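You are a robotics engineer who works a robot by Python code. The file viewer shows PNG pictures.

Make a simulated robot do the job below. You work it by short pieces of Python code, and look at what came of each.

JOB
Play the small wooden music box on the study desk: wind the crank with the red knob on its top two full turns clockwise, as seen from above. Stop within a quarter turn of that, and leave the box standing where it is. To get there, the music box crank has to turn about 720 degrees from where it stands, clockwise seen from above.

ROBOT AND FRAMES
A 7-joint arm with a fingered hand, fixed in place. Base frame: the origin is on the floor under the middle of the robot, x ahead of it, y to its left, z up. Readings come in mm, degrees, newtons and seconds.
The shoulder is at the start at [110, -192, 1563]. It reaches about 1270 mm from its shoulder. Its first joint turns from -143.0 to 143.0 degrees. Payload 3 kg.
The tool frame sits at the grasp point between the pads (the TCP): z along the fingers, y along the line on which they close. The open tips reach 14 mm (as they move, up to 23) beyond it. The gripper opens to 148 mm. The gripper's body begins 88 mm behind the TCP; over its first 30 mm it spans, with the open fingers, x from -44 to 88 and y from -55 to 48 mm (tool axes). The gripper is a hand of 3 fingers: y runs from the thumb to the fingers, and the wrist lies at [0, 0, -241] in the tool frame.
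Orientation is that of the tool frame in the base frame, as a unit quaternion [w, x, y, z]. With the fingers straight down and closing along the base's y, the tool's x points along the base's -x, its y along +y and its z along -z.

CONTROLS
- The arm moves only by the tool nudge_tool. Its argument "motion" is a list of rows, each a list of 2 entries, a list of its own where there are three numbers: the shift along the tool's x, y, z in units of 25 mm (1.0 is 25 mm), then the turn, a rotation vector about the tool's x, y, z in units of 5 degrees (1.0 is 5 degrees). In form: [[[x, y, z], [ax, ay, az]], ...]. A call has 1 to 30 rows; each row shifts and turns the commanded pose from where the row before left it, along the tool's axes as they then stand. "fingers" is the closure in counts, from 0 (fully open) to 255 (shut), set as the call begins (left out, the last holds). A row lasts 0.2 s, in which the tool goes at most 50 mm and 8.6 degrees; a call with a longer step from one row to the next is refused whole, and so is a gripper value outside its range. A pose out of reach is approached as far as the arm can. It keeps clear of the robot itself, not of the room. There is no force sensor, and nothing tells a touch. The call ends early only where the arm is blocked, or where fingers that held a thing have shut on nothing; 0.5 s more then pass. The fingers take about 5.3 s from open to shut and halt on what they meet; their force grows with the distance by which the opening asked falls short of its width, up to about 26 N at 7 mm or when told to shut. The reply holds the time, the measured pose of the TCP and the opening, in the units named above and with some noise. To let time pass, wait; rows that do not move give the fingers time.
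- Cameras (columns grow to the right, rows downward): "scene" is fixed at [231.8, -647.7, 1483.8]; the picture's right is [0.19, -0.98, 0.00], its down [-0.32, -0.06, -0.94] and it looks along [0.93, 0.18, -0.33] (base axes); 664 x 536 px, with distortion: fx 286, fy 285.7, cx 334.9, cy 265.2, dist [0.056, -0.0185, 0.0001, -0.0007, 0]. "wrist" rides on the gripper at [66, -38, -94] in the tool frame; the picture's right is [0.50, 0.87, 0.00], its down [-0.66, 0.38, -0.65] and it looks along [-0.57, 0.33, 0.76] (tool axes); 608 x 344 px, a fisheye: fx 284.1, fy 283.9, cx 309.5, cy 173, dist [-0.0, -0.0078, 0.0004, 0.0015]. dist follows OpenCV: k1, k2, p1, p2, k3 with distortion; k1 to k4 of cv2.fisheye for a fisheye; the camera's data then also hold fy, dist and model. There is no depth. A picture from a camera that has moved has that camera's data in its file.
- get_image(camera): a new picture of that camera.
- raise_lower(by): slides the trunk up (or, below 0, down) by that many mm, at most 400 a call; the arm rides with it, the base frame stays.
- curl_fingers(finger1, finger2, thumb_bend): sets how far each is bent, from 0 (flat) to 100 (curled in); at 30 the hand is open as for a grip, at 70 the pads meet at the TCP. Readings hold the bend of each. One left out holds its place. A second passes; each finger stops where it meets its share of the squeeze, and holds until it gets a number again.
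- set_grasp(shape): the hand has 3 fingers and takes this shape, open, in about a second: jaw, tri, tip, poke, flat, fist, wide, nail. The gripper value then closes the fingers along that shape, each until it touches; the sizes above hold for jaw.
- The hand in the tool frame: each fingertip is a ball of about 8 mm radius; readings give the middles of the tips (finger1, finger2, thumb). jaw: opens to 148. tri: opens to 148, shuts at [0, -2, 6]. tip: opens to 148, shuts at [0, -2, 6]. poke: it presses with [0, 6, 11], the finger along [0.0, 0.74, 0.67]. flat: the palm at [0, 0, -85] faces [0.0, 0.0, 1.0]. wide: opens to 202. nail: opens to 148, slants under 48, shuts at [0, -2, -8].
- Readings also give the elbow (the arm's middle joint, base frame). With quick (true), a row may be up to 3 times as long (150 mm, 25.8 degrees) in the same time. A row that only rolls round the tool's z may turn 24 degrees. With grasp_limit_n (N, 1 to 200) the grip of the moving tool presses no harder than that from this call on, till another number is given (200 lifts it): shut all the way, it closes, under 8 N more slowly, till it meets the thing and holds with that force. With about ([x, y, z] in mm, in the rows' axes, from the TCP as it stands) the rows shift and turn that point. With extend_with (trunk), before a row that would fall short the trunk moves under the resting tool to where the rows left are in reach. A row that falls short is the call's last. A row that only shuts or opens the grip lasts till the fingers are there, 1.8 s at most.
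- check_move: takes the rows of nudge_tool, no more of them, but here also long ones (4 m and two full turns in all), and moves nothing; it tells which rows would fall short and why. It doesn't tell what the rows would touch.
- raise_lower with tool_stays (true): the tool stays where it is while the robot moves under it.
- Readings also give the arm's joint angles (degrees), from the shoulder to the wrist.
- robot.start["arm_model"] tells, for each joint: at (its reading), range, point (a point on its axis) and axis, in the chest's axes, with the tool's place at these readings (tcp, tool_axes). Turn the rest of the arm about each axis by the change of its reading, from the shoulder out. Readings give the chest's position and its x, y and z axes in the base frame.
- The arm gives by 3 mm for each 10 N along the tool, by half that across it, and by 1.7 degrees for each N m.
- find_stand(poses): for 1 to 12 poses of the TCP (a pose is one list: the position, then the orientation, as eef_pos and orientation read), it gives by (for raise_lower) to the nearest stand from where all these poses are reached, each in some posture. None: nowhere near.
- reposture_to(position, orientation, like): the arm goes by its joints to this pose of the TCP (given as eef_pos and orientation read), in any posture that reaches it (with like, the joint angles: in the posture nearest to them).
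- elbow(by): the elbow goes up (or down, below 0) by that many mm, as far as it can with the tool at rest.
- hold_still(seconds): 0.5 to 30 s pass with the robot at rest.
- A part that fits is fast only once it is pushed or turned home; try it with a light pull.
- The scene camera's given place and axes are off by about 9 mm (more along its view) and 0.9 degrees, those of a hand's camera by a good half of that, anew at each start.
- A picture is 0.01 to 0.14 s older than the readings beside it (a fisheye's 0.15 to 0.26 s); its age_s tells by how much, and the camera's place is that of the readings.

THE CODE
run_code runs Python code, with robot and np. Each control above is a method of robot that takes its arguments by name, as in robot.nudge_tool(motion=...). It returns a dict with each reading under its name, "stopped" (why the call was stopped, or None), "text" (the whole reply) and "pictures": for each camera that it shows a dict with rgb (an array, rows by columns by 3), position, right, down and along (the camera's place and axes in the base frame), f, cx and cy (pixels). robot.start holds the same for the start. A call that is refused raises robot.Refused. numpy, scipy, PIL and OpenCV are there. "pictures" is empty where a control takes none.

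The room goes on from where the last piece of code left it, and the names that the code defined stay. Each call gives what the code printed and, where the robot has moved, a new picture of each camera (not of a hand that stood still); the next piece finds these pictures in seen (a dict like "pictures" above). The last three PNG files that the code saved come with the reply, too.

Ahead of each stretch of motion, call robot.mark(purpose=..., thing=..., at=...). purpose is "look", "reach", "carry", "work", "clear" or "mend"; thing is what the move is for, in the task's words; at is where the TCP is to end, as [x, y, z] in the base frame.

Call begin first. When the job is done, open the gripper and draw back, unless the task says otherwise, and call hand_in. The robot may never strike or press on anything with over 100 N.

Request:
begin()

```text
The code runs in /workdir/runs/start0.
time_s: 0.0
eef_pos: [802.6, -421.2, 1042.9]
orientation: [-0.002, 0.001, 1.0, -0.001]
width: 148.0
shape: jaw
bend: [30.0, 30.0, 30.0]
fingertips: [[70.6, 41.1, 5.9], [-71.5, 40.1, 6.2], [0.6, -81.3, 5.9]]
joint angles: [69.1, 37.5, -36.4, -5.5, 22.2, -25.4, -93.1]
elbow: [564.8, -405.8, 1445.7]
trunk travel left (down, up): [-681.0, 209.0]
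chest position: [3.4, -4.1, 1478.1]
chest axes: [[1.0, 0.0, -0.0019], [0.0, 1.0, 0.0023], [0.0019, -0.0023, 1.0]]
at 0 s; pictures: scene, wrist
```

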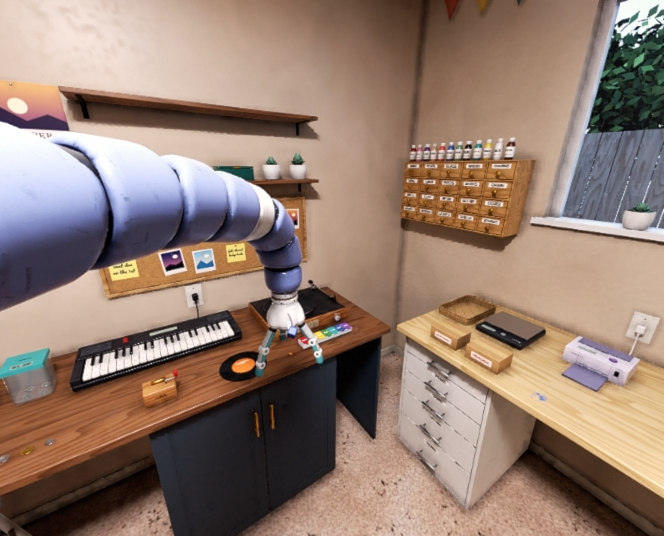

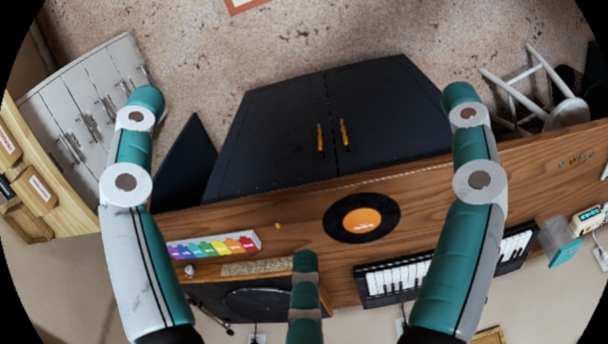

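```python
from PIL import Image
import cv2
S=robot.start
print({k:v for k,v in S.items() if k not in('pictures',)})
for c,p in S['pictures'].items():
    print(c,{k:v for k,v in p.items() if k!='rgb'})
def crop(img,x0,y0,x1,y1,s,name):
    im=Image.fromarray(img).crop((x0,y0,x1,y1)).resize(((x1-x0)*s,(y1-y0)*s),Image.BICUBIC); im.save(name)
crop(S['pictures']['scene']['rgb'],125,355,205,420,12,'a.png')
crop(S['pictures']['wrist']['rgb'],0,0,608,344,2,'b.png')
crop(S['pictures']['scene']['rgb'],0,250,400,536,3,'c.png')
```

```text
{'stopped': None, 'text': 'time_s: 0.0\neef_pos: [802.6, -421.2, 1042.9]\norientation: [-0.002, 0.001, 1.0, -0.001]\nwidth: 148.0\nshape: jaw\nbend: [30.0, 30.0, 30.0]\nfingertips: [[70.6, 41.1, 5.9], [-71.5, 40.1, 6.2], [0.6, -81.3, 5.9]]\njoint angles: [69.1, 37.5, -36.4, -5.5, 22.2, -25.4, -93.1]\nelbow: [564.8, -405.8, 1445.7]\ntrunk travel left (down, up): [-681.0, 209.0]\nchest position: [3.4, -4.1, 1478.1]\nchest axes: [[1.0, 0.0, -0.0019], [0.0, 1.0, 0.0023], [0.0019, -0.0023, 1.0]]', 'time_s': 0.0, 'eef_pos': [802.6, -421.2, 1042.9], 'orientation': [-0.002, 0.001, 1.0, -0.001], 'width': 148.0, 'shape': 'jaw', 'bend': [30.0, 30.0, 30.0], 'fingertips': [[70.6, 41.1, 5.9], [-71.5, 40.1, 6.2], [0.6, -81.3, 5.9]], 'joint angles': [69.1, 37.5, -36.4, -5.5, 22.2, -25.4, -93.1], 'elbow': [564.8, -405.8, 1445.7], 'trunk travel left (down, up)': [-681.0, 209.0], 'chest position': [3.4, -4.1, 1478.1], 'chest axes': [[1.0, 0.0, -0.0019], [0.0, 1.0, 0.0023], [0.0019, -0.0023, 1.0]], 'arm_model': {'at': [69.14, 37.55, -36.43, -5.45, 22.2, -25.43, -93.09], 'range': [[-141.0, 141.0], [-24.0, 37.0], [-36.0, 36.0], [-17.0, 37.0], [-164.0, 164.0], [-39.0, 39.0], [-172.0, 172.0]], 'point': [[107.0, -188.4, 85.7], [152.0, -306.0, -82.5], [243.2, -412.8, -26.8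], [559.3, -402.1, -32.2], [636.5, -406.4, -50.9], [798.1, -415.8, -188.8], [798.2, -416.0, -248.8]], 'axis': [[0.0019, -0.0023, -1.0], [-2.8034, -1.068, -0.0029], [0.2776, -0.7236, -1.8437], [0.1514, -3.713, 1.48], [0.9704, -0.0543, -0.2355], [-0.1654, -2.9954, 0.0091], [0.0014, -0.0031, -1.0]], 'slides': [False, False, False, False, False, False, False], 'tcp': [798.5, -416.5, -429.5], 'tool_axes': [[-1.0, 0.0012, -0.0014], [0.0012, 1.0, -0.0031], [0.0014, -0.0031, -1.0]]}}
scene {'position': array([ 231.8, -647.7, 1483.8]), 'right': array([ 0.1935, -0.9811,  0.    ]), 'down': array([-0.3227, -0.0636, -0.9444]), 'along': array([ 0.9265,  0.1827, -0.3289]), 'f': 286.0, 'cx': 334.9, 'cy': 265.2, 'fy': 285.7, 'dist': array([ 0.056 , -0.0185,  0.0001, -0.0007,  0.    ]), 'model': 'radial', 'age_s': 0.097}
wrist {'position': array([ 736.5, -459.4, 1136. ]), 'right': array([-0.4998,  0.8661,  0.0035]), 'down': array([0.6568, 0.3764, 0.6535]), 'along': array([ 0.5647,  0.3289, -0.7569]), 'f': 284.1, 'cx': 309.5, 'cy': 173.0, 'fy': 283.9, 'dist': array([-0.    , -0.0078,  0.0004,  0.0015]), 'model': 'fisheye', 'age_s': 0.201}
at 0 s; pictures: a.png, b.png, c.png
```

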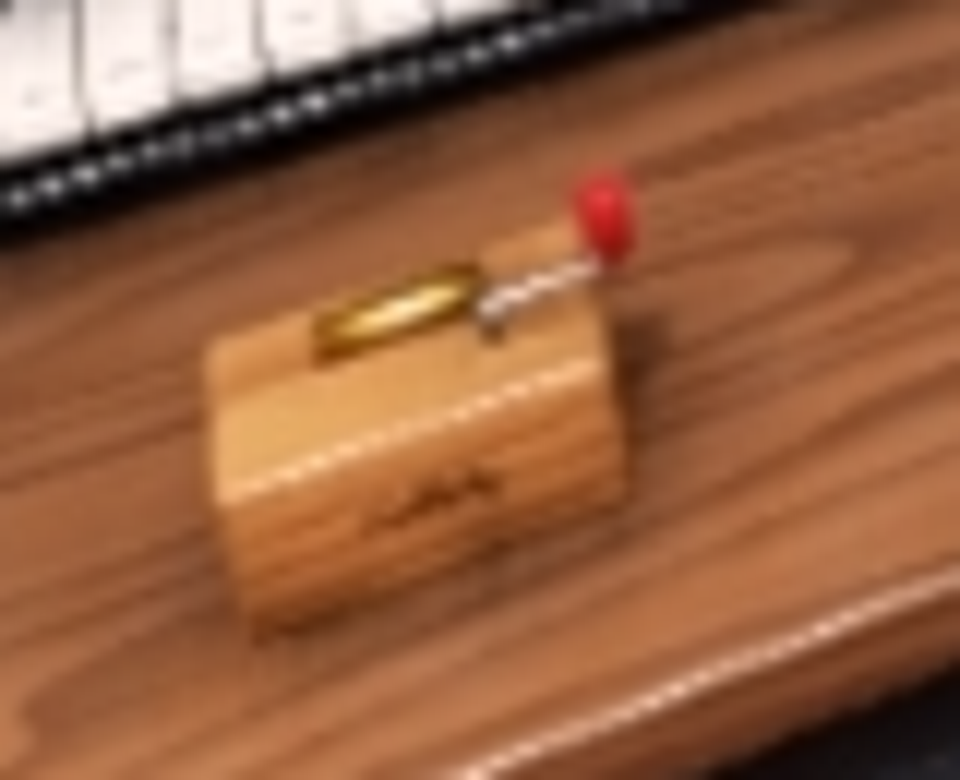

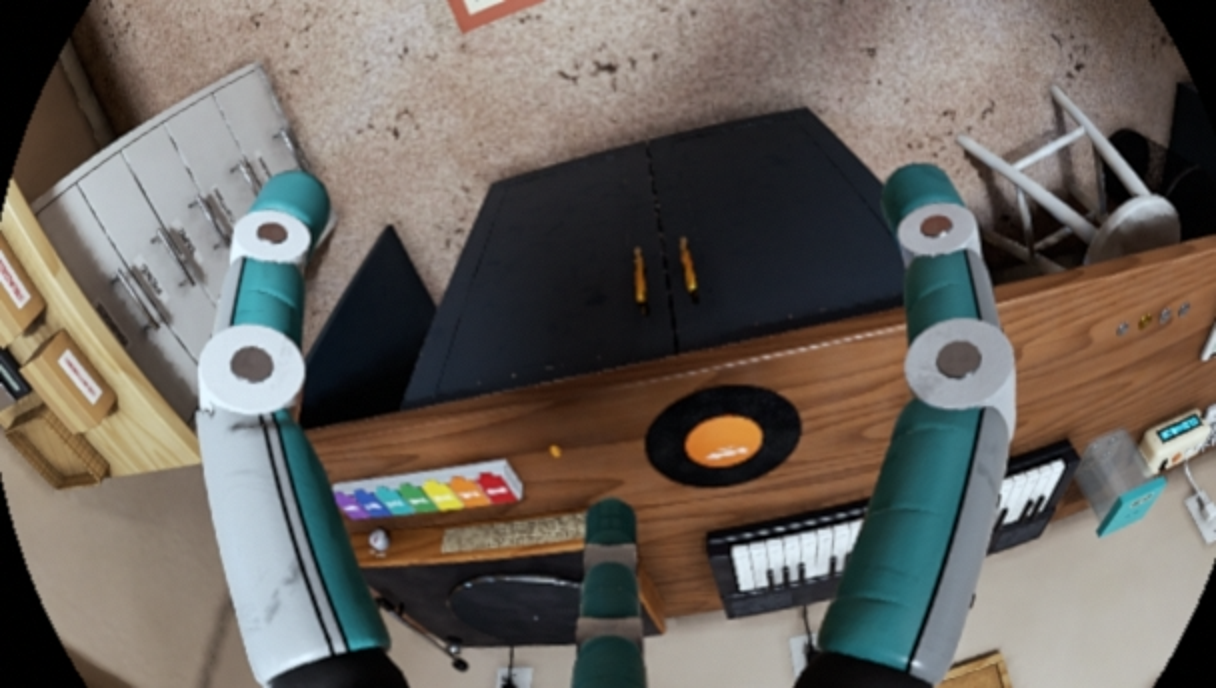

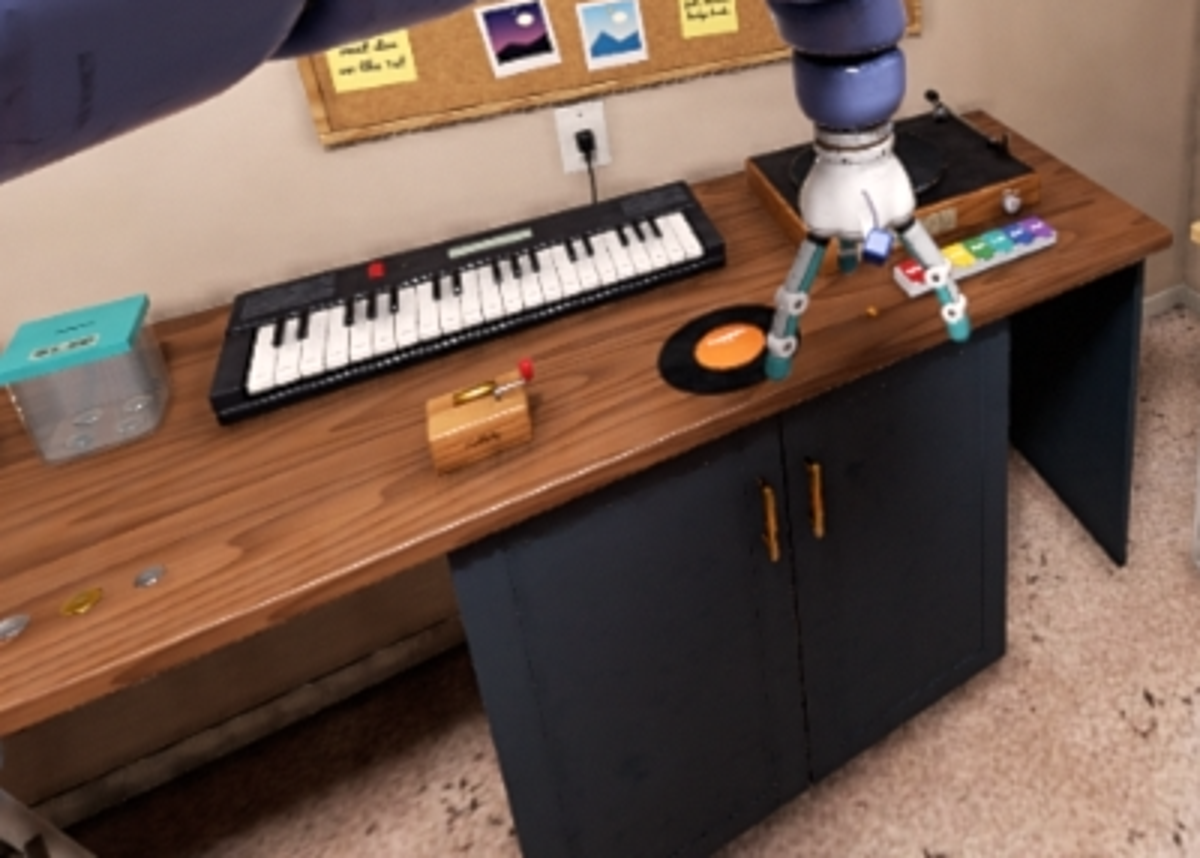

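```python
from scipy.spatial.transform import Rotation as Rot
def K(p): return np.array([[p['f'],0,p['cx']],[0,p['fy'],p['cy']],[0,0,1.]])
def ray(p,u,v):
    pt=np.array([[[u,v]]],float)
    if p['model']=='fisheye': q=cv2.fisheye.undistortPoints(pt,K(p),np.array(p['dist'],float))
    else: q=cv2.undistortPoints(pt,K(p),np.array(p['dist'],float))
    x,y=q[0,0]; d=x*p['right']+y*p['down']+p['along']; return np.array(p['position'],float),d/np.linalg.norm(d)
def proj(p,X):
    X=np.atleast_2d(np.array(X,float))-p['position']
    c=np.stack([X@p['right'],X@p['down'],X@p['along']],1)
    if p['model']=='fisheye': q,_=cv2.fisheye.projectPoints(c[None],np.zeros(3),np.zeros(3),K(p),np.array(p['dist'],float))
    else: q,_=cv2.projectPoints(c,np.zeros(3),np.zeros(3),K(p),np.array(p['dist'],float))
    return q.reshape(-1,2)
def tri(rs):
    A=np.zeros((3,3));b=np.zeros(3)
    for o,d in rs:
        M=np.eye(3)-np.outer(d,d);A+=M;b+=M@o
    X=np.linalg.solve(A,b); return X,[np.linalg.norm(np.cross(X-o,d)) for o,d in rs]
def onz(p,u,v,z):
    o,d=ray(p,u,v); return o+d*(z-o[2])/d[2]
np.set_printoptions(precision=1,suppress=True)
sc=S['pictures']['scene'];wr=S['pictures']['wrist']
for a,b in [((243,365.3),(361.7,220)),((290.3,353.6),(277.3,225.3)),((27,450),(573.5,161)),((49.5,441.7),(561,164.5))]:
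    print(tri([ray(sc,*a),ray(wr,*b)]))
ims=[robot.get_image(camera='scene') for i in range(12)]
print(ims[0].keys())
avg=np.mean([i['pictures']['scene']['rgb'] for i in ims],0).astype(np.uint8)
sc0avg=avg
crop(avg,125,355,205,420,12,'a.png')
for z in (740,760,780):
    print(z,[onz(sc,125+u/12-.5,355+v/12-.5,z) for u,v in[(255,640),(628,495)]])
```

```text
(array([1126.3,  -87.5,  704.3]), [np.float64(0.7562758789888586), np.float64(0.75627587898919)])
(array([1305.4, -227.1,  650.6]), [np.float64(3.3480705303912), np.float64(3.348070530391185)])
(array([660.5, 291.9, 736.2]), [np.float64(3.009850876343806), np.float64(3.0098508763438017)])
(array([696.4, 267.6, 729. ]), [np.float64(3.4365214701706557), np.float64(3.436521470170635)])
dict_keys(['stopped', 'text', 'taken', 'pictures'])
740 [array([842.3,  91.3, 740. ]), array([904. ,  29.9, 740. ])]
760 [array([825.9,  71.4, 760. ]), array([885.9,  11.7, 760. ])]
780 [array([809.5,  51.5, 780. ]), array([867.8,  -6.5, 780. ])]
at 0 s; pictures: a.png
```

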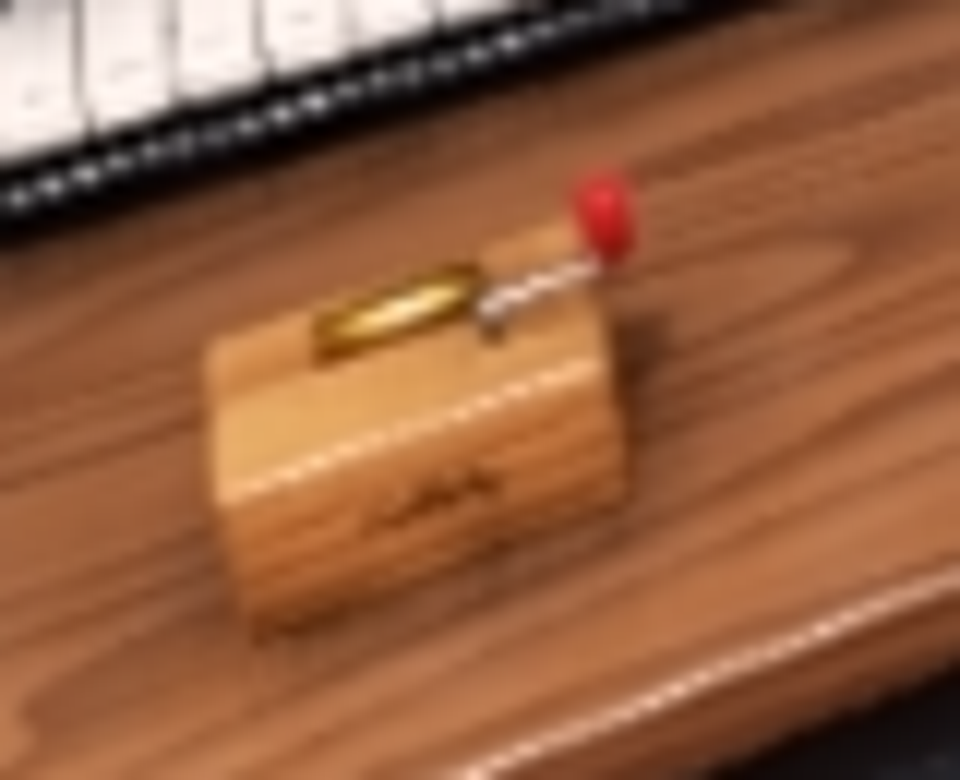

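```python
# desk side panel: foot on floor, top under desk
f=onz(sc,1126/3-.5,250+563/3-.5,0);print(f)
o,d=ray(sc,1144/3-.5,250+262/3-.5); t=np.dot(f[:2]-o[:2],d[:2])/np.dot(d[:2],d[:2]);print(o+t*d)
f=onz(sc,1004/3-.5,250+655/3-.5,0);print(f)
for z in (810,820,830): print('knob',onz(sc,125+604/12-.5,355+215/12-.5,z))
def Rq(q): return Rot.from_quat([q[1],q[2],q[3],q[0]])
def rows_from(pts,p0,R):
    out=[];p=np.array(p0,float)
    for q in pts:
        out.append([list(R.inv().apply(np.array(q)-p)/25),[0,0,0]]);p=np.array(q,float)
    return out
def line(p0,p1,n):
    s=np.linspace(0,1,n+1)[1:];s=s*s*(3-2*s)
    return [np.array(p0)+(np.array(p1)-np.array(p0))*k for k in s]
R0=Rq(S['orientation'])
rows=rows_from([[875,-35,930],[905,35,870],[905,35,815],[920,85,815],[860,90,815],[850,30,815]],S['eef_pos'],R0)
print(robot.check_move(motion=rows)['text'])
print(robot.find_stand(poses=[[905,35,815,0,0,1,0],[920,85,815,0,0,1,0],[850,30,815,0,0,1,0],[875,-35,930,0,0,1,0]])['text'])
```

```text
[1506.7 -630.5    0. ]
[1506.7 -633.3  663. ]
[1291.1 -435.4    0. ]
knob [931.8  46.8 810. ]
knob [921.4  36.5 820. ]
knob [911.   26.2 830. ]
would fall short: row 2, 3, 4, 5 (row 2: the arm can't take that pose from this posture; short by 26.0 mm and 0.0 degrees; another posture of the arm reaches the last pose; with extend_with the robot looks for a place from which the rows are in reach)
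fingertips at the last pose, as now bent (base frame): [[778.0, 73.0, 812.0], [920.0, 73.0, 812.0], [849.0, -50.0, 812.0]]
by: None
at 0 s; pictures: scene, wrist
```

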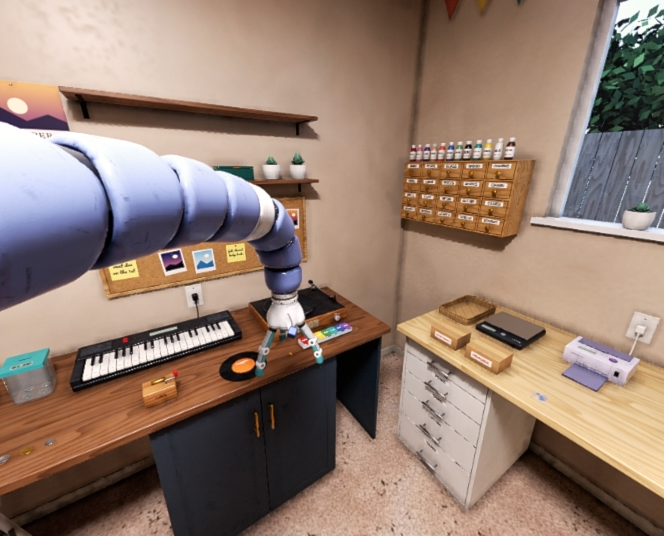

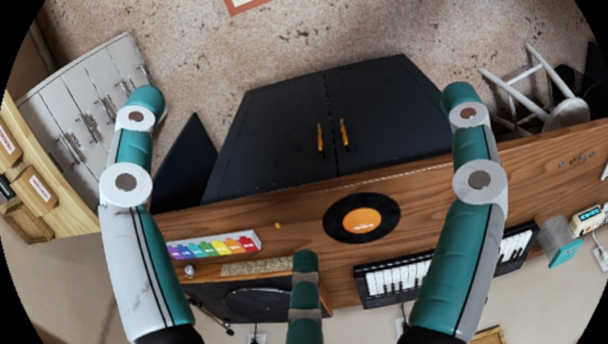

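```python
for P in ([905,35,815],[968,83,775],[950,110,775],[980,130,775],[920,85,815],[850,30,815],[875,-35,930]):
    print(P,robot.find_stand(poses=[P+[0,0,1,0]])['text'])
AM=S['arm_model'];at=np.array(AM['at']);rng=np.array(AM['range']);PT=np.array(AM['point']);AX=np.array(AM['axis'])
def fk(q,allp=False):
    R=np.eye(3);t=np.zeros(3);ps=[]
    for i in range(7):
        ps.append(R@PT[i]+t)
        Ri=Rot.from_rotvec(AX[i]*np.radians(q[i]-at[i])).as_matrix()
        t=t+R@(PT[i]-Ri@PT[i]);R=R@Ri
    p=R@np.array(AM['tcp'])+t;Rt=R@np.array(AM['tool_axes']).T
    return (p,Rt,ps) if allp else (p,Rt)
from scipy.optimize import least_squares
CH=np.array(S['chest position'])
def ik(P,Rt,dz,q0):
    def res(q):
        p,R=fk(q);return np.r_[p+CH+[0,0,dz]-P,Rot.from_matrix(R@Rt.T).as_rotvec()*300,0.3*((q-rng.mean(1))/(np.ptp(rng,axis=1)/2))**3]
    r=least_squares(res,np.clip(q0,rng[:,0]+.1,rng[:,1]-.1),bounds=(rng[:,0],rng[:,1]))
    return r.x,np.linalg.norm(r.fun[:6])
Rd=np.diag([-1.,1,-1])
for P in ([905,35,815],[950,110,775],[980,130,775]):
    for dz in (200,100,0,-100,-200,-300,-400,-500):
        print(P,dz,*ik(np.array(P),Rd,dz,at))
```

```text
[905, 35, 815] by: -400.0
[968, 83, 775] by: None
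[950, 110, 775] by: None
[980, 130, 775] by: None
[920, 85, 815] by: None
[850, 30, 815] by: -300.0
[875, -35, 930] by: -200.0
[905, 35, 815] 200 [ -5.   18.5  -4.6   3.5  -5.  -19.8 -75.7] 118.09396097510884
[905, 35, 815] 100 [ -5.3  20.6  -4.8   3.5  -4.3 -23.2 -75.1] 66.20269829039094
[905, 35, 815] 0 [ -5.6  23.   -5.    3.5  -3.4 -26.8 -74.7] 24.60599696347459
[905, 35, 815] -100 [ -1.6  27.5  -8.2  -0.5  -2.  -26.9 -71.9] 0.00012567600131258393
[905, 35, 815] -200 [ 13.9  30.9 -19.7  -1.4   1.8 -28.8 -64.7] 0.0001989119162510133
[905, 35, 815] -300 [ 20.4  33.5 -24.    0.2   7.9 -32.5 -61.7] 0.00041446259596333846
[905, 35, 815] -400 [ 21.5  35.5 -24.    2.3  13.1 -36.7 -60.2] 0.0005157056186483346
[905, 35, 815] -500 [ 16.2  37.  -19.3   3.2  15.7 -39.  -61.8] 22.931290842083104
[950, 110, 775] 200 [ -8.8  18.4  -4.6   3.5  -4.7 -18.2 -72.1] 186.60934968042352
[950, 110, 775] 100 [ -9.1  20.3  -4.8   3.5  -4.2 -21.  -71.5] 132.7356816886872
[950, 110, 775] 0 [ -9.4  22.5  -4.9   3.5  -3.5 -24.2 -71. ] 88.43536436293297
[950, 110, 775] -100 [ -9.6  24.8  -5.    3.5  -2.4 -27.6 -70.7] 54.34869291030113
[950, 110, 775] -200 [ -9.8  27.3  -5.    3.5  -1.2 -30.8 -70.4] 30.62940379573339
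[950, 110, 775] -300 [ -9.9  29.8  -5.    3.5   0.1 -33.8 -70.1] 17.249524584128636
[950, 110, 775] -400 [ -9.9  32.4  -4.9   3.5   1.5 -36.5 -69.9] 14.185781464375355
[950, 110, 775] -500 [ -9.9  34.9  -4.7   3.5   2.9 -38.7 -69.7] 21.400627513658783
[980, 130, 775] 200 [ -9.4  18.7  -4.6   3.5  -4.5 -18.  -71.5] 211.22218893019317
[980, 130, 775] 100 [ -9.7  20.6  -4.8   3.5  -4.  -20.6 -70.9] 158.2956238631141
[980, 130, 775] 0 [-10.   22.7  -4.9   3.5  -3.3 -23.6 -70.5] 114.70504174541833
[980, 130, 775] -100 [-10.2  25.   -5.    3.5  -2.3 -26.8 -70.1] 81.12752119421596
[980, 130, 775] -200 [-10.3  27.4  -5.    3.5  -1.2 -29.9 -69.8] 57.76573373462261
[980, 130, 775] -300 [-10.4  29.9  -5.    3.5   0.1 -32.8 -69.6] 44.58951716356497
[980, 130, 775] -400 [-10.4  32.4  -4.9   3.5   1.4 -35.4 -69.4] 41.52004810694754
[980, 130, 775] -500 [-10.4  34.8  -4.7   3.5   2.8 -37.5 -69.1] 48.445080994531224
at 0 s; pictures: scene, wrist
```

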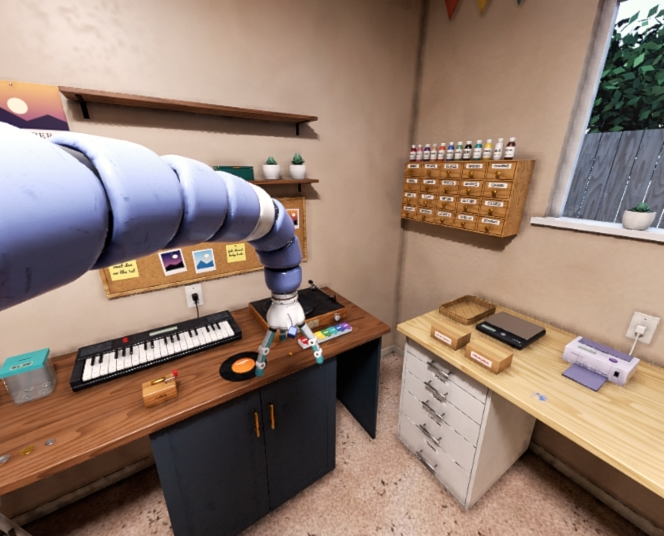

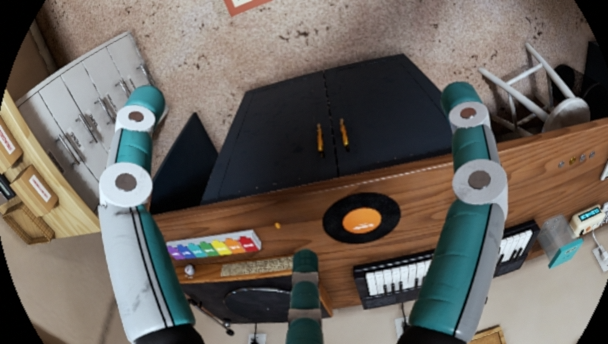

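```python
def avgimg(cam,n=8):
    ps=[robot.get_image(camera=cam)['pictures'][cam] for i in range(n)]
    p=dict(ps[-1]);p['rgb']=np.mean([q['rgb'] for q in ps],0).round().astype(np.uint8)
    for k in('position','right','down','along'): p[k]=np.mean([q[k] for q in ps],0)
    return p
w0=avgimg('wrist');s0=avgimg('scene')
crop(s0['rgb'],215,300,415,480,6,'a.png')
crop(w0['rgb'],150,80,420,300,5,'b.png')
crop(w0['rgb'],480,120,608,290,6,'c.png')
```

```text
at 0 s; pictures: a.png, b.png, c.png
```

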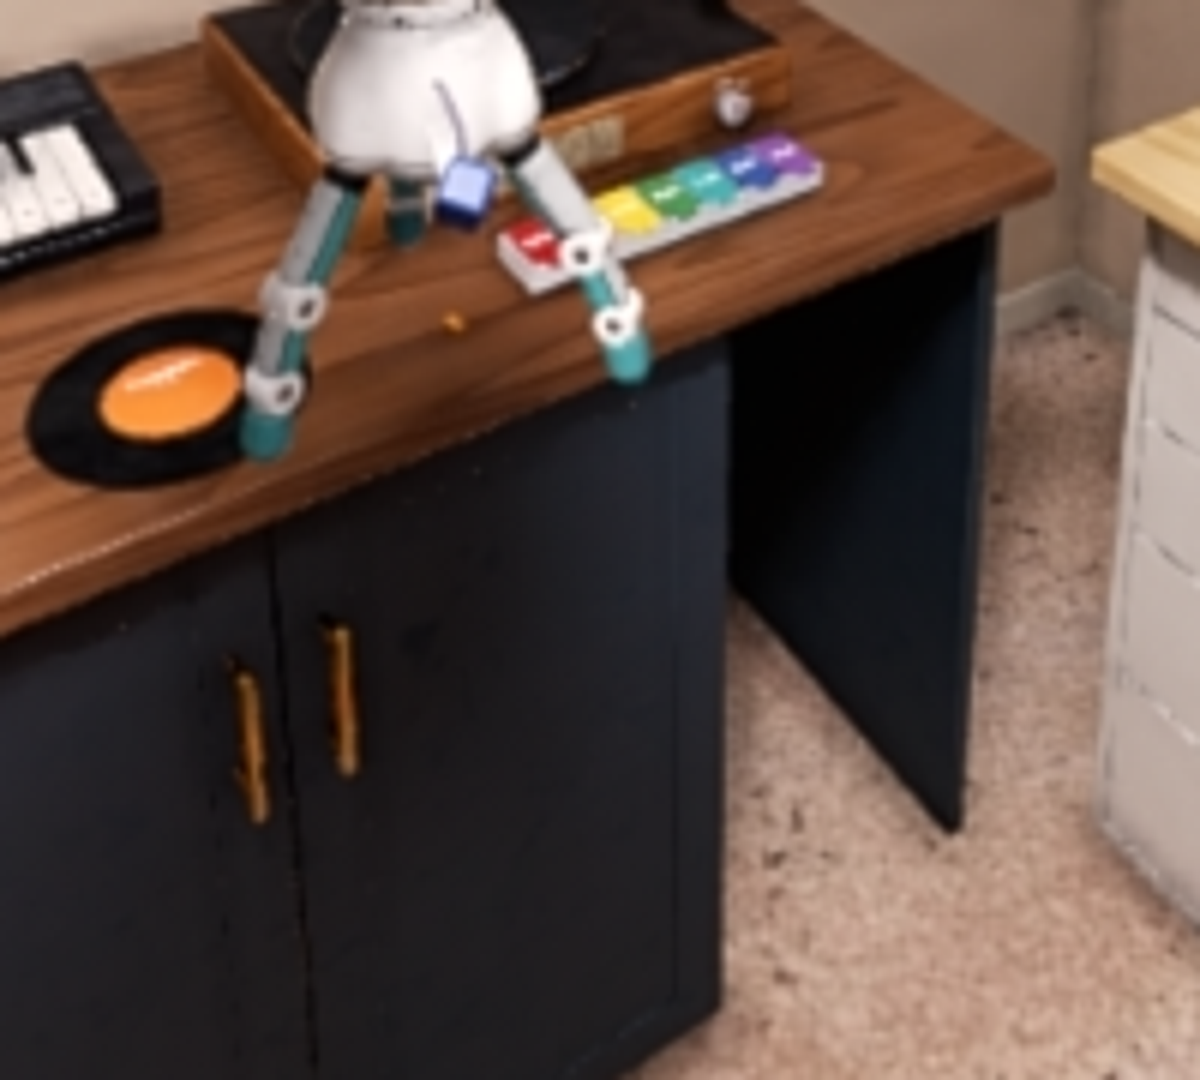

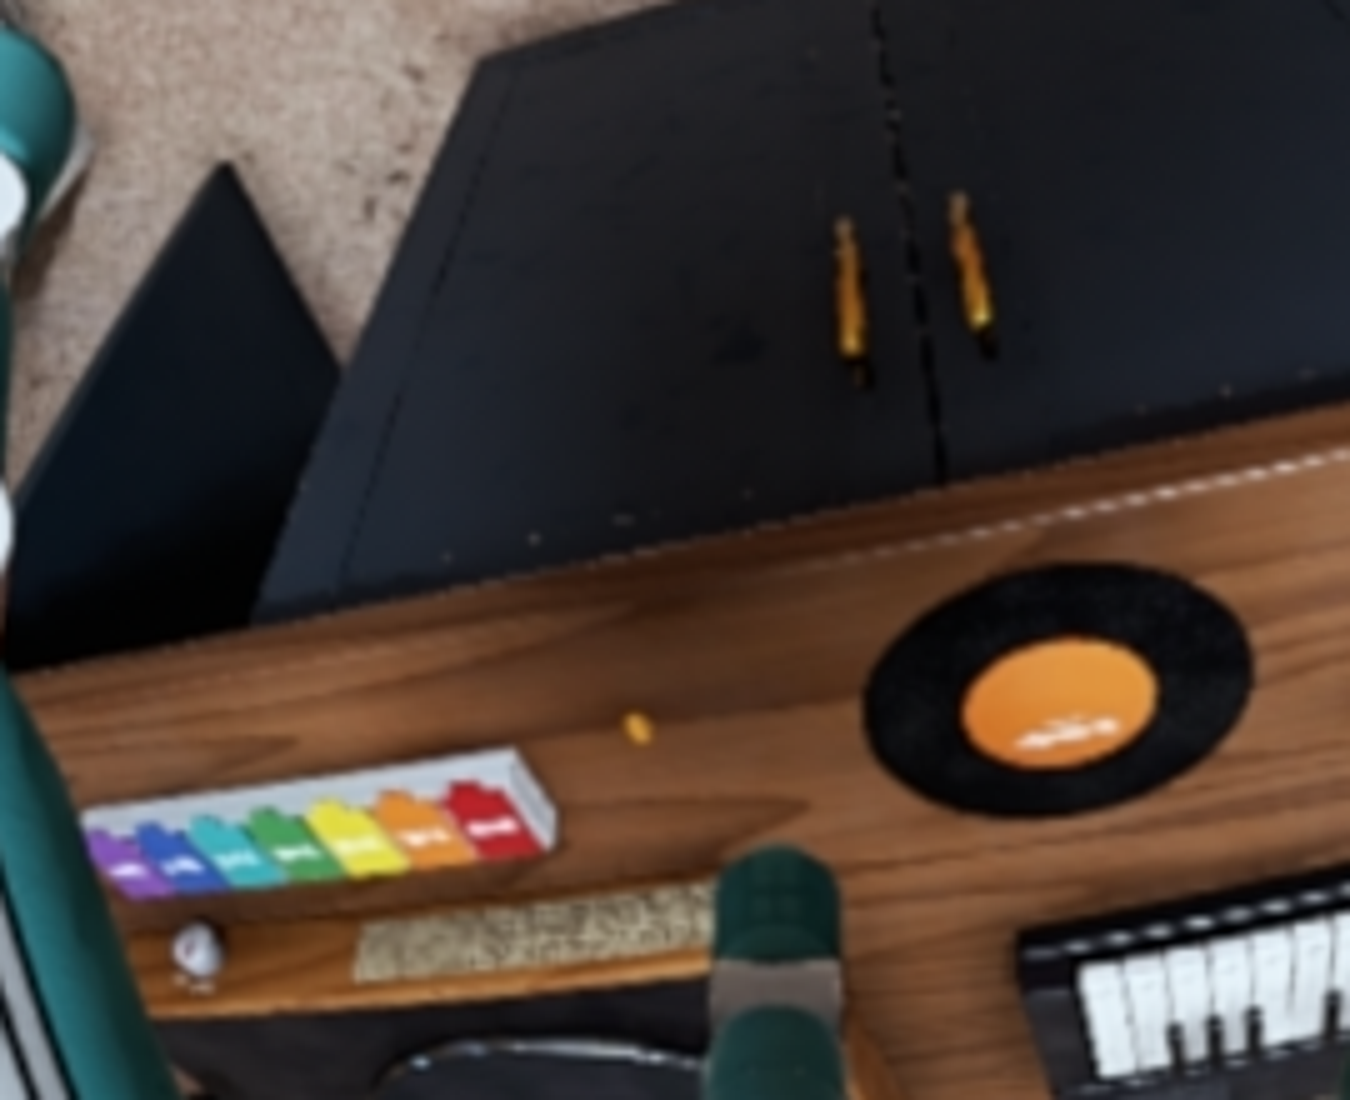

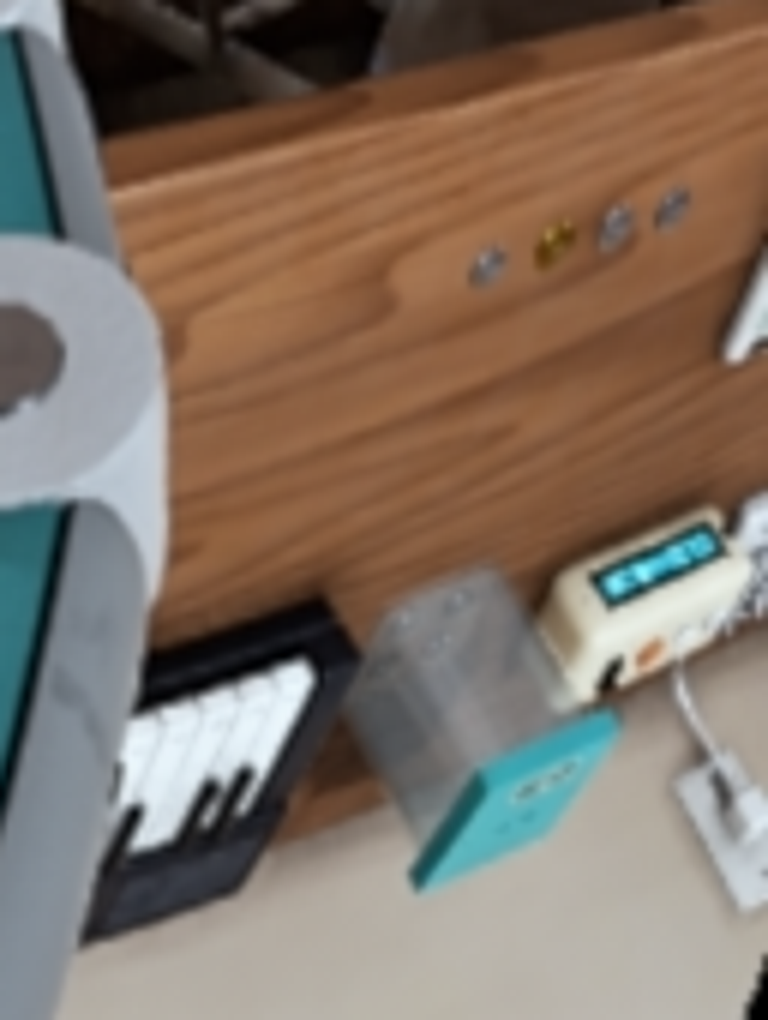

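```python
def px(x0,y0,s): return lambda u,v:(x0+u/s-.5,y0+v/s-.5)
A=px(215,300,6);B=px(150,80,5);C=px(480,120,6);D=px(0,250,3);E=px(0,0,2)
corr=[(A(955,831),B(224,160),'f'),(A(720,1008),B(479,60),'f'),
(A(172,391),B(1060,705),'d'),(A(454,322),B(638,728),'d'),(A(531,297),B(515,748),'d'),(A(161,230),B(1019,931),'d'),
(D(149,577),C(488,266),'d'),(D(82,602),C(555,244),'d'),(D(8,629),C(616,226),'d'),(D(221,426),C(323,599),'d'),
(A(733,106),B(197,952),'x'),(A(341,630),B(853,352),'x'),(A(348,772),B(844,221),'x'),(A(246,676),B(982,320),'x'),(A(259,820),B(958,196),'x'),
(D(247,393),C(310,660),'x'),(A(117,210),B(1078,966),'x'),(D(147,294),C(422,893),'x')]
def adj(p,x):
    q=dict(p);R=Rot.from_rotvec(np.radians(x[3:6]))
    q['position']=p['position']+x[:3]
    for k in('right','down','along'):q[k]=R.apply(p[k])
    return q
tipsW=R0.apply(np.array(S['fingertips']))+S['eef_pos']
print(proj(s0,tipsW),[A(265,437),A(405,225),A(628,360)])
print(proj(w0,tipsW))
X0=np.array([tri([ray(s0,*a),ray(w0,*b)])[0] for a,b,_ in corr])
def res(x):
    s=adj(s0,x[:6]);w=adj(w0,x[6:12]);h=x[12];X=x[13:].reshape(-1,3)
    r=[x[:3]/6,x[3:6]/.55,x[6:9]/3,x[9:12]/.3]
    r.append((proj(s,X)-np.array([c[0] for c in corr])).ravel()/.5)
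    r.append((proj(w,X)-np.array([c[1] for c in corr])).ravel()/.5)
    r.append((proj(s,tipsW)-np.array([A(265,437),A(405,225),A(628,360)])).ravel()/.7)
    r.append([ (X[i,2]-(h if c[2]=='d' else 0))/2 for i,c in enumerate(corr) if c[2]!='x'])
    return np.concatenate(r)
r=least_squares(res,np.r_[np.zeros(12),720,X0.ravel()])
cov=np.linalg.inv(r.jac.T@r.jac)
print(r.x[:13].round(2).tolist(),np.sqrt(np.diag(cov))[:13],r.cost)
sA=adj(s0,r.x[:6]);h=r.x[12];F=px(125,355,12)
b1=onz(sA,*F(255,640),h);b2=onz(sA,*F(628,495),h);print(b1,b2)
o,d=ray(sA,*F(222,500)); t=np.dot(b1[:2]-o[:2],d[:2])/np.dot(d[:2],d[:2]);top=o+t*d;print(top)
for uv in [(208,345),(222,500),(610,360),(580,222),(490,335)]: print(onz(sA,*F(*uv),top[2]))
print('axis top',onz(sA,*F(487,308),top[2]+10),'knob base',onz(sA,*F(608,262),top[2]+10))
```

```text
[[262.1 371.8]
 [285.  337.2]
 [321.7 358.9]] [(258.6666666666667, 372.3333333333333), (282.0, 337.0), (319.1666666666667, 359.5)]
[[480.5  82.1]
 [307.2 257.2]
 [138.1  80.7]]
[4.64, -3.41, -4.08, -0.39, -0.28, 0.13, -0.93, 0.01, 0.58, 0.03, 0.28, -0.22, 738.35] [4.2 3.7 3.5 0.3 0.2 0.3 2.7 2.2 2.2 0.2 0.2 0.2 5.3] 5.02165142805288
[845.3  79.8 738.4] [907.5  19.6 738.4]
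[845.5  79.7 784.4]
[893.4 129.5 784.4]
[845.5  79.7 784.4]
[908.   17.6 784.4]
[955.4  65.7 784.4]
[910.6  56.8 784.4]
axis top [909.9  55.3 794.4] knob base [932.   35.9 794.4]
at 0 s; pictures: none, as the robot has not moved
```

```python
rad=np.array([0.955,0.296,0]);tang=np.array([-0.296,0.955,0])
def Rlean(a,yaw=0): return Rot.from_rotvec(-tang*np.radians(a))*Rot.from_euler('z',yaw,degrees=True)*Rot.from_matrix(Rd)
def quat(R): q=R.as_quat();return [q[3],q[0],q[1],q[2]]
print(Rlean(10).apply([0,0,100]))
for a in (4,6,8,10,12):
    poses=[[912+32*np.cos(t),58+32*np.sin(t),810]+quat(Rlean(a)) for t in np.linspace(0,2*np.pi,9)[:-1]+.3]
    print(a,robot.find_stand(poses=poses)['text'])
    for dz in (-150,-200,-250,-300,-350):
        print('  ',dz,*[np.round(v,1) for v in ik(np.array([942,68,810]),Rlean(a).as_matrix(),dz,at)],*[np.round(v,1) for v in ik(np.array([880,47,810]),Rlean(a).as_matrix(),dz,at)])
for dz in (0,-50,-100,-150,-200): print(dz,*ik(np.array(S['eef_pos']),Rd,dz,at))
```

```text
[ 16.6   5.1 -98.5]
4 by: None
   -150 [ -7.3  26.8  -5.    3.5  -1.5 -30.  -72.9] 4.7 [ 17.1  30.4 -23.3  -3.7   0.1 -24.1 -60.5] 0.0
   -200 [ -3.4  29.7  -8.    0.3  -0.2 -28.8 -70.6] 0.0 [ 20.   32.5 -25.7  -4.    5.3 -25.  -59.9] 0.0
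   -250 [  4.9  31.1 -14.1   0.3   1.3 -30.1 -66.7] 0.0 [ 25.4  33.7 -29.2  -2.2   8.5 -27.7 -57.9] 0.0
   -300 [  8.3  32.4 -16.4   0.7   3.6 -31.7 -65.1] 0.0 [ 30.5  32.8 -32.    1.9   6.7 -32.4 -55.4] 0.0
   -350 [  9.5  33.7 -17.1   1.2   5.9 -33.3 -64.3] 0.0 [ 31.3  33.2 -32.1   4.    8.  -35.4 -54.5] 0.0
6 by: -400.0
   -150 [ -6.2  27.8  -5.9   1.4  -1.3 -27.7 -72.1] 0.0 [ 17.9  30.8 -24.1  -4.5   0.7 -22.6 -59.9] 0.0
   -200 [  5.3  29.6 -14.4   0.5  -1.1 -28.3 -66.5] 0.0 [ 20.1  33.2 -26.   -5.    6.6 -23.4 -60. ] 0.0
   -250 [ 10.2  30.9 -17.9   0.8   0.8 -29.8 -64.2] 0.0 [ 25.7  34.6 -29.7  -3.3  10.4 -26.  -58. ] 0.0
   -300 [ 12.8  32.1 -19.7   1.4   3.2 -31.6 -62.9] 0.0 [ 32.8  32.3 -33.6   2.5   4.8 -32.3 -54.6] 0.0
   -350 [ 13.9  33.3 -20.2   2.1   5.7 -33.4 -62.2] 0.0 [ 33.2  32.6 -33.5   4.8   5.9 -35.4 -54. ] 0.0
8 by: -400.0
   -150 [  3.3  27.9 -12.9   0.8  -3.3 -26.5 -67.5] 0.0 [ 18.1  31.4 -24.5  -5.4   1.5 -21.1 -59.5] 0.0
   -200 [ 10.2  29.3 -18.    0.7  -2.2 -27.8 -64.3] 0.0 [ 19.3  33.9 -25.8  -6.3   8.  -21.6 -60.5] 0.0
   -250 [ 14.1  30.6 -20.8   1.2   0.  -29.5 -62.4] 0.0 [ 18.5  36.5 -25.6  -7.4  14.5 -21.8 -63.2] 0.0
   -300 [ 16.5  31.8 -22.3   2.1   2.4 -31.4 -61.3] 0.0 [ 34.9  31.8 -35.1   3.1   2.7 -32.2 -53.9] 0.0
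   -350 [ 17.3  32.9 -22.7   3.    4.9 -33.4 -60.7] 0.0 [ 35.   32.  -34.9   5.5   3.4 -35.4 -53.8] 0.0
10 by: -400.0
   -150 [  8.5  27.7 -16.6   0.9  -4.9 -26.  -65.1] 0.0 [ 17.9  31.9 -24.7  -6.3   2.3 -19.6 -59.3] 0.0
   -200 [ 13.9  29.2 -20.7   0.9  -3.3 -27.3 -62.5] 0.0 [ 18.1  34.5 -25.4  -7.5   9.3 -19.8 -61.4] 0.0
   -250 [ 17.5  30.4 -23.2   1.6  -1.1 -29.2 -61. ] 0.0 [ 18.1  37.  -25.6  -8.4  15.8 -20.3 -64. ] 0.0
   -300 [ 19.5  31.4 -24.6   2.8   1.1 -31.3 -60.1] 0.0 [ 36.1  33.6 -36.    1.6   7.1 -30.  -52.9] 0.0
   -350 [ 20.1  32.4 -24.7   3.8   3.6 -33.4 -59.5] 0.0 [ 36.9  34.7 -36.    3.2  10.5 -32.5 -52.1] 0.0
12 by: -400.0
   -150 [ 12.2  27.6 -19.4   0.8  -6.4 -25.3 -63.2] 0.0 [ 17.5  32.3 -24.7  -7.3   2.9 -18.  -59.2] 0.0
   -200 [ 16.9  29.  -22.9   0.9  -4.3 -26.7 -61.1] 0.0 [ 16.9  35.  -24.8  -8.6  10.3 -18.1 -62.3] 0.0
   -250 [ 20.4  30.  -25.3   2.   -2.5 -28.9 -59.8] 0.0 [ 24.3  37.  -30.   -6.9  16.3 -20.8 -60.3] 0.0
   -300 [ 22.2  30.8 -26.5   3.5  -0.8 -31.3 -59.1] 0.0 [ 35.2  36.7 -36.   -1.3  15.2 -26.6 -53.6] 0.0
   -350 [ 22.5  31.8 -26.5   4.7   1.8 -33.5 -58.7] 0.0 [ 36.7  37.  -36.    1.1  16.4 -29.9 -52.4] 3.9
0 [ 68.7  37.  -36.   -5.4  20.7 -25.4 -93.1] 0.6414072742710383
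-50 [ 70.7  37.  -36.   -2.6  20.8 -29.5 -91.1] 15.575593500424242
-100 [ 72.6  37.  -36.    0.3  21.5 -33.4 -88.8] 22.317194806517175
-150 [ 74.2  37.  -36.    3.2  22.6 -36.9 -86. ] 20.954467656683356
-200 [ 75.7  37.  -36.    5.5  24.1 -39.  -83.6] 17.282923043996284
at 0 s; pictures: scene, wrist
```

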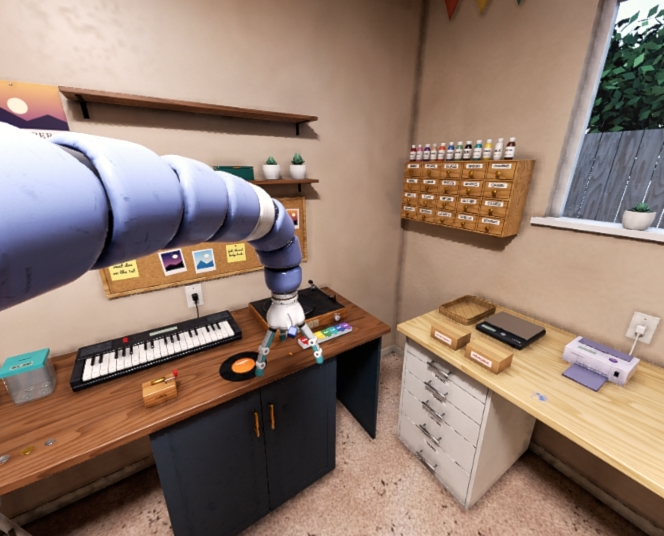

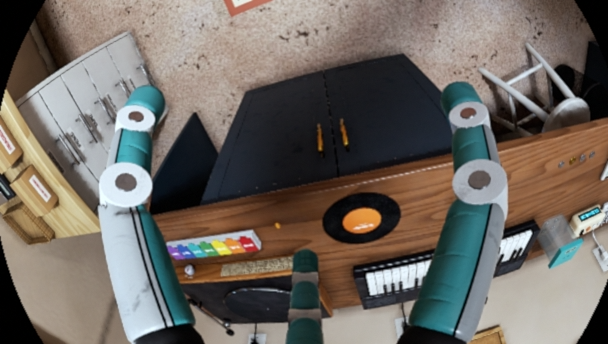

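```python
def rows_poses(poses,p0,R0):
    out=[];p=np.array(p0,float);R=R0
    for q,Rn in poses:
        out.append([[float(v) for v in R.inv().apply(np.array(q)-p)/25],[float(v) for v in np.degrees((R.inv()*Rn).as_rotvec())/5]]);p=np.array(q,float);R=Rn
    return out
def path(p0,R0,p1,R1,n):
    s=np.linspace(0,1,n+1)[1:];s=s*s*(3-2*s);rv=(R0.inv()*R1).as_rotvec()
    return [(np.array(p0)+(np.array(p1)-np.array(p0))*k,R0*Rot.from_rotvec(rv*k)) for k in s]
for a in (6,8,10):
  for dz in (170,210,250):
    for rr in (32,45):
      ps=path(S['eef_pos'],R0,[915,-25,880+dz],Rlean(a),8)+[([912+rr*np.cos(t),58+rr*np.sin(t),808+dz],Rlean(a)) for t in -np.linspace(0,2*np.pi,13)-.75]
      print(a,dz,rr,robot.check_move(motion=rows_poses(ps,S['eef_pos'],R0))['text'].split('\n')[0][:170])
```

```text
6 170 32 would fall short: row 3, 19 (row 3: joint 2, 3 at its end (1 is at the shoulder); short by 66.0 mm and 1.0 degrees; another posture of the arm reaches the last pose; with
6 170 45 would fall short: row 3, 18, 19, 20 (row 3: joint 2, 3 at its end (1 is at the shoulder); short by 66.0 mm and 1.0 degrees; another posture of the arm reaches the last po
6 210 32 would fall short: row 2, 3 (row 2: joint 2, 3 at its end (1 is at the shoulder); short by 24.0 mm and 1.0 degrees; another posture of the arm reaches the last pose; with 
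6 210 45 would fall short: row 2, 3, 18, 19, 20 (row 2: joint 2, 3 at its end (1 is at the shoulder); short by 24.0 mm and 1.0 degrees; another posture of the arm reaches the last
6 250 32 would fall short: row 2, 3 (row 2: joint 2, 3 at its end (1 is at the shoulder); short by 24.0 mm and 1.0 degrees; another posture of the arm reaches the last pose; with 
6 250 45 would fall short: row 2, 3, 19 (row 2: joint 2, 3 at its end (1 is at the shoulder); short by 24.0 mm and 1.0 degrees; another posture of the arm reaches the last pose; w
8 170 32 would fall short: row 2, 3 (row 2: joint 2, 3 at its end (1 is at the shoulder); short by 24.0 mm and 1.0 degrees; another posture of the arm reaches the last pose; with 
8 170 45 would fall short: row 2, 3, 19 (row 2: joint 2, 3 at its end (1 is at the shoulder); short by 24.0 mm and 1.0 degrees; another posture of the arm reaches the last pose; w
8 210 32 would fall short: row 2, 3 (row 2: joint 2, 3 at its end (1 is at the shoulder); short by 36.0 mm and 1.0 degrees; another posture of the arm reaches the last pose; with 
8 210 45 would fall short: row 2, 3 (row 2: joint 2, 3 at its end (1 is at the shoulder); short by 36.0 mm and 1.0 degrees; another posture of the arm reaches the last pose; with 
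8 250 32 would fall short: row 2, 3, 4 (row 2: joint 2, 3 at its end (1 is at the shoulder); short by 36.0 mm and 1.0 degrees; another posture of the arm reaches the last pose; wi
8 250 45 would fall short: row 2, 3, 4 (row 2: joint 2, 3 at its end (1 is at the shoulder); short by 36.0 mm and 1.0 degrees; another posture of the arm reaches the last pose; wi
10 170 32 would fall short: row 2, 3, 4 (row 2: joint 2, 3 at its end (1 is at the shoulder); short by 35.0 mm and 1.0 degrees; another posture of the arm reaches the last pose; wi
10 170 45 would fall short: row 2, 3, 4 (row 2: joint 2, 3 at its end (1 is at the shoulder); short by 35.0 mm and 1.0 degrees; another posture of the arm reaches the last pose; wi
10 210 32 would fall short: row 2, 3, 4 (row 2: joint 2, 3 at its end (1 is at the shoulder); short by 36.0 mm and 1.0 degrees; another posture of the arm reaches the last pose; wi
10 210 45 would fall short: row 2, 3, 4 (row 2: joint 2, 3 at its end (1 is at the shoulder); short by 36.0 mm and 1.0 degrees; another posture of the arm reaches the last pose; wi
10 250 32 would fall short: row 2, 3, 4, 5 (row 2: joint 2, 3 at its end (1 is at the shoulder); short by 48.0 mm and 1.0 degrees; another posture of the arm reaches the last pose;
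10 250 45 would fall short: row 2, 3, 4, 5 (row 2: joint 2, 3 at its end (1 is at the shoulder); short by 48.0 mm and 1.0 degrees; another posture of the arm reaches the last pose;
at 0 s; pictures: scene, wrist
```

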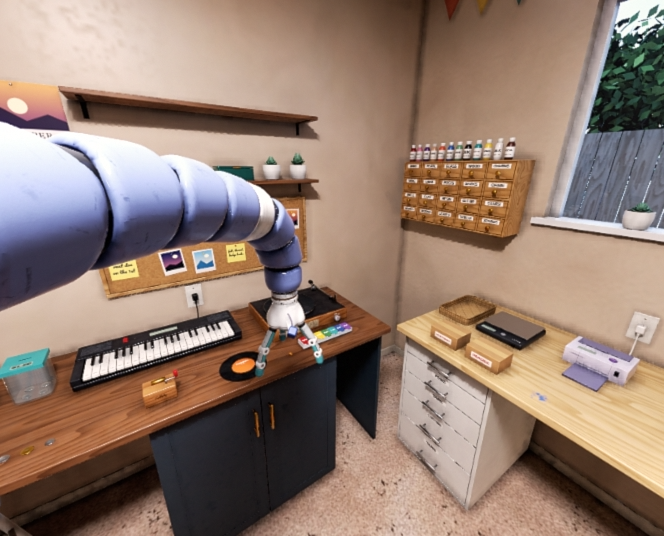

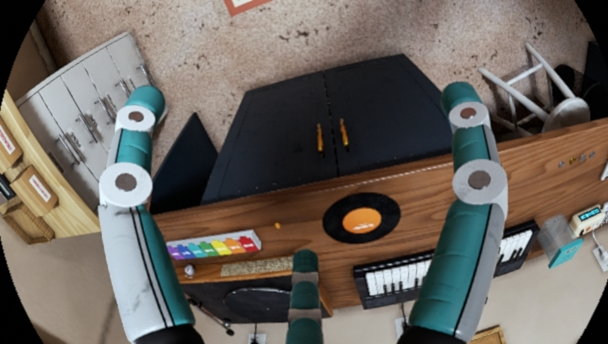

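```python
RW=Rlean(8)
def bez(p0,R0,c,p1,R1,n):
    s=np.linspace(0,1,n+1)[1:];s=s*s*(3-2*s);rv=(R0.inv()*R1).as_rotvec();p0,c,p1=map(np.array,(p0,c,p1))
    return [((1-k)**2*p0+2*k*(1-k)*c+k*k*p1,R0*Rot.from_rotvec(rv*k)) for k in s]
for c in ([890,-280,1060],[915,-300,1060],[935,-320,1060]):
    rows=rows_poses(bez(S['eef_pos'],R0,c,[915,-15,1095],RW,18),S['eef_pos'],R0)
    print(c,max(np.linalg.norm(r[0]) for r in rows)*25,robot.check_move(motion=rows)['text'])
```

```text
[890, -280, 1060] 36.4977467850344 every row is in reach
fingertips at the last pose, as now bent (base frame): [[843.0, 27.0, 1084.0], [984.0, 27.0, 1103.0], [914.0, -96.0, 1088.0]]
[915, -300, 1060] 37.07488747645778 every row is in reach
fingertips at the last pose, as now bent (base frame): [[844.0, 27.0, 1084.0], [984.0, 27.0, 1104.0], [914.0, -96.0, 1089.0]]
[935, -320, 1060] 38.01452273933473 every row is in reach
fingertips at the last pose, as now bent (base frame): [[843.0, 27.0, 1084.0], [984.0, 27.0, 1103.0], [914.0, -96.0, 1088.0]]
at 0 s; pictures: scene, wrist
```

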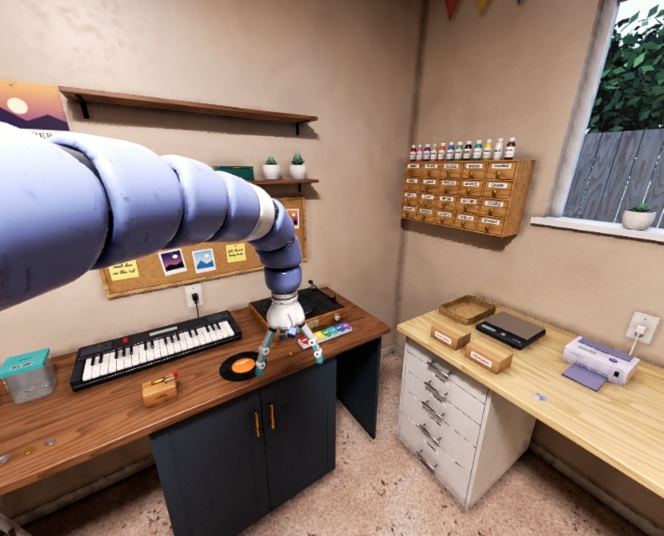

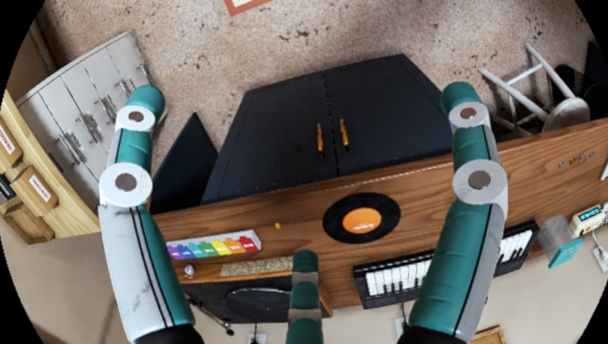

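```python
robot.mark(purpose='reach',thing='red knob of the music box crank',at=[932,36,812])
rows=rows_poses(bez(S['eef_pos'],R0,[895,-280,1060],[910,-5,1095],RW,18),S['eef_pos'],R0)
r1=robot.nudge_tool(motion=rows,fingers=70);print(r1['text'])
w1=avgimg('wrist');s1=avgimg('scene')
u,v=proj(w1,[905,70,785])[0].astype(int);print(u,v)
crop(w1['rgb'],u-60,v-50,u+60,v+50,8,'a.png')
```

```text
time_s: 5.0
eef_pos: [908.4, -4.7, 1097.7]
orientation: [0.066, 0.0, 0.998, 0.022]
width: 103.2
shape: jaw
bend: [41.0, 41.0, 42.0]
fingertips: [[52.2, 31.6, 5.9], [-53.2, 31.2, 5.4], [-0.1, -62.1, 6.5]]
joint angles: [29.9, 32.4, -28.9, 0.4, 4.7, -29.1, -61.6]
elbow: [634.3, -136.8, 1418.8]
joints allow a turn about the tool's z of: [240.0, -110.0]
trunk travel left (down, up): [-681.0, 209.0]
chest position: [3.6, -2.5, 1477.6]
chest axes: [[1.0, 0.0, -0.0023], [0.0, 1.0, 0.0012], [0.0023, -0.0012, 1.0]]
363 19
at 5 s; pictures: scene, wrist, a.png
```

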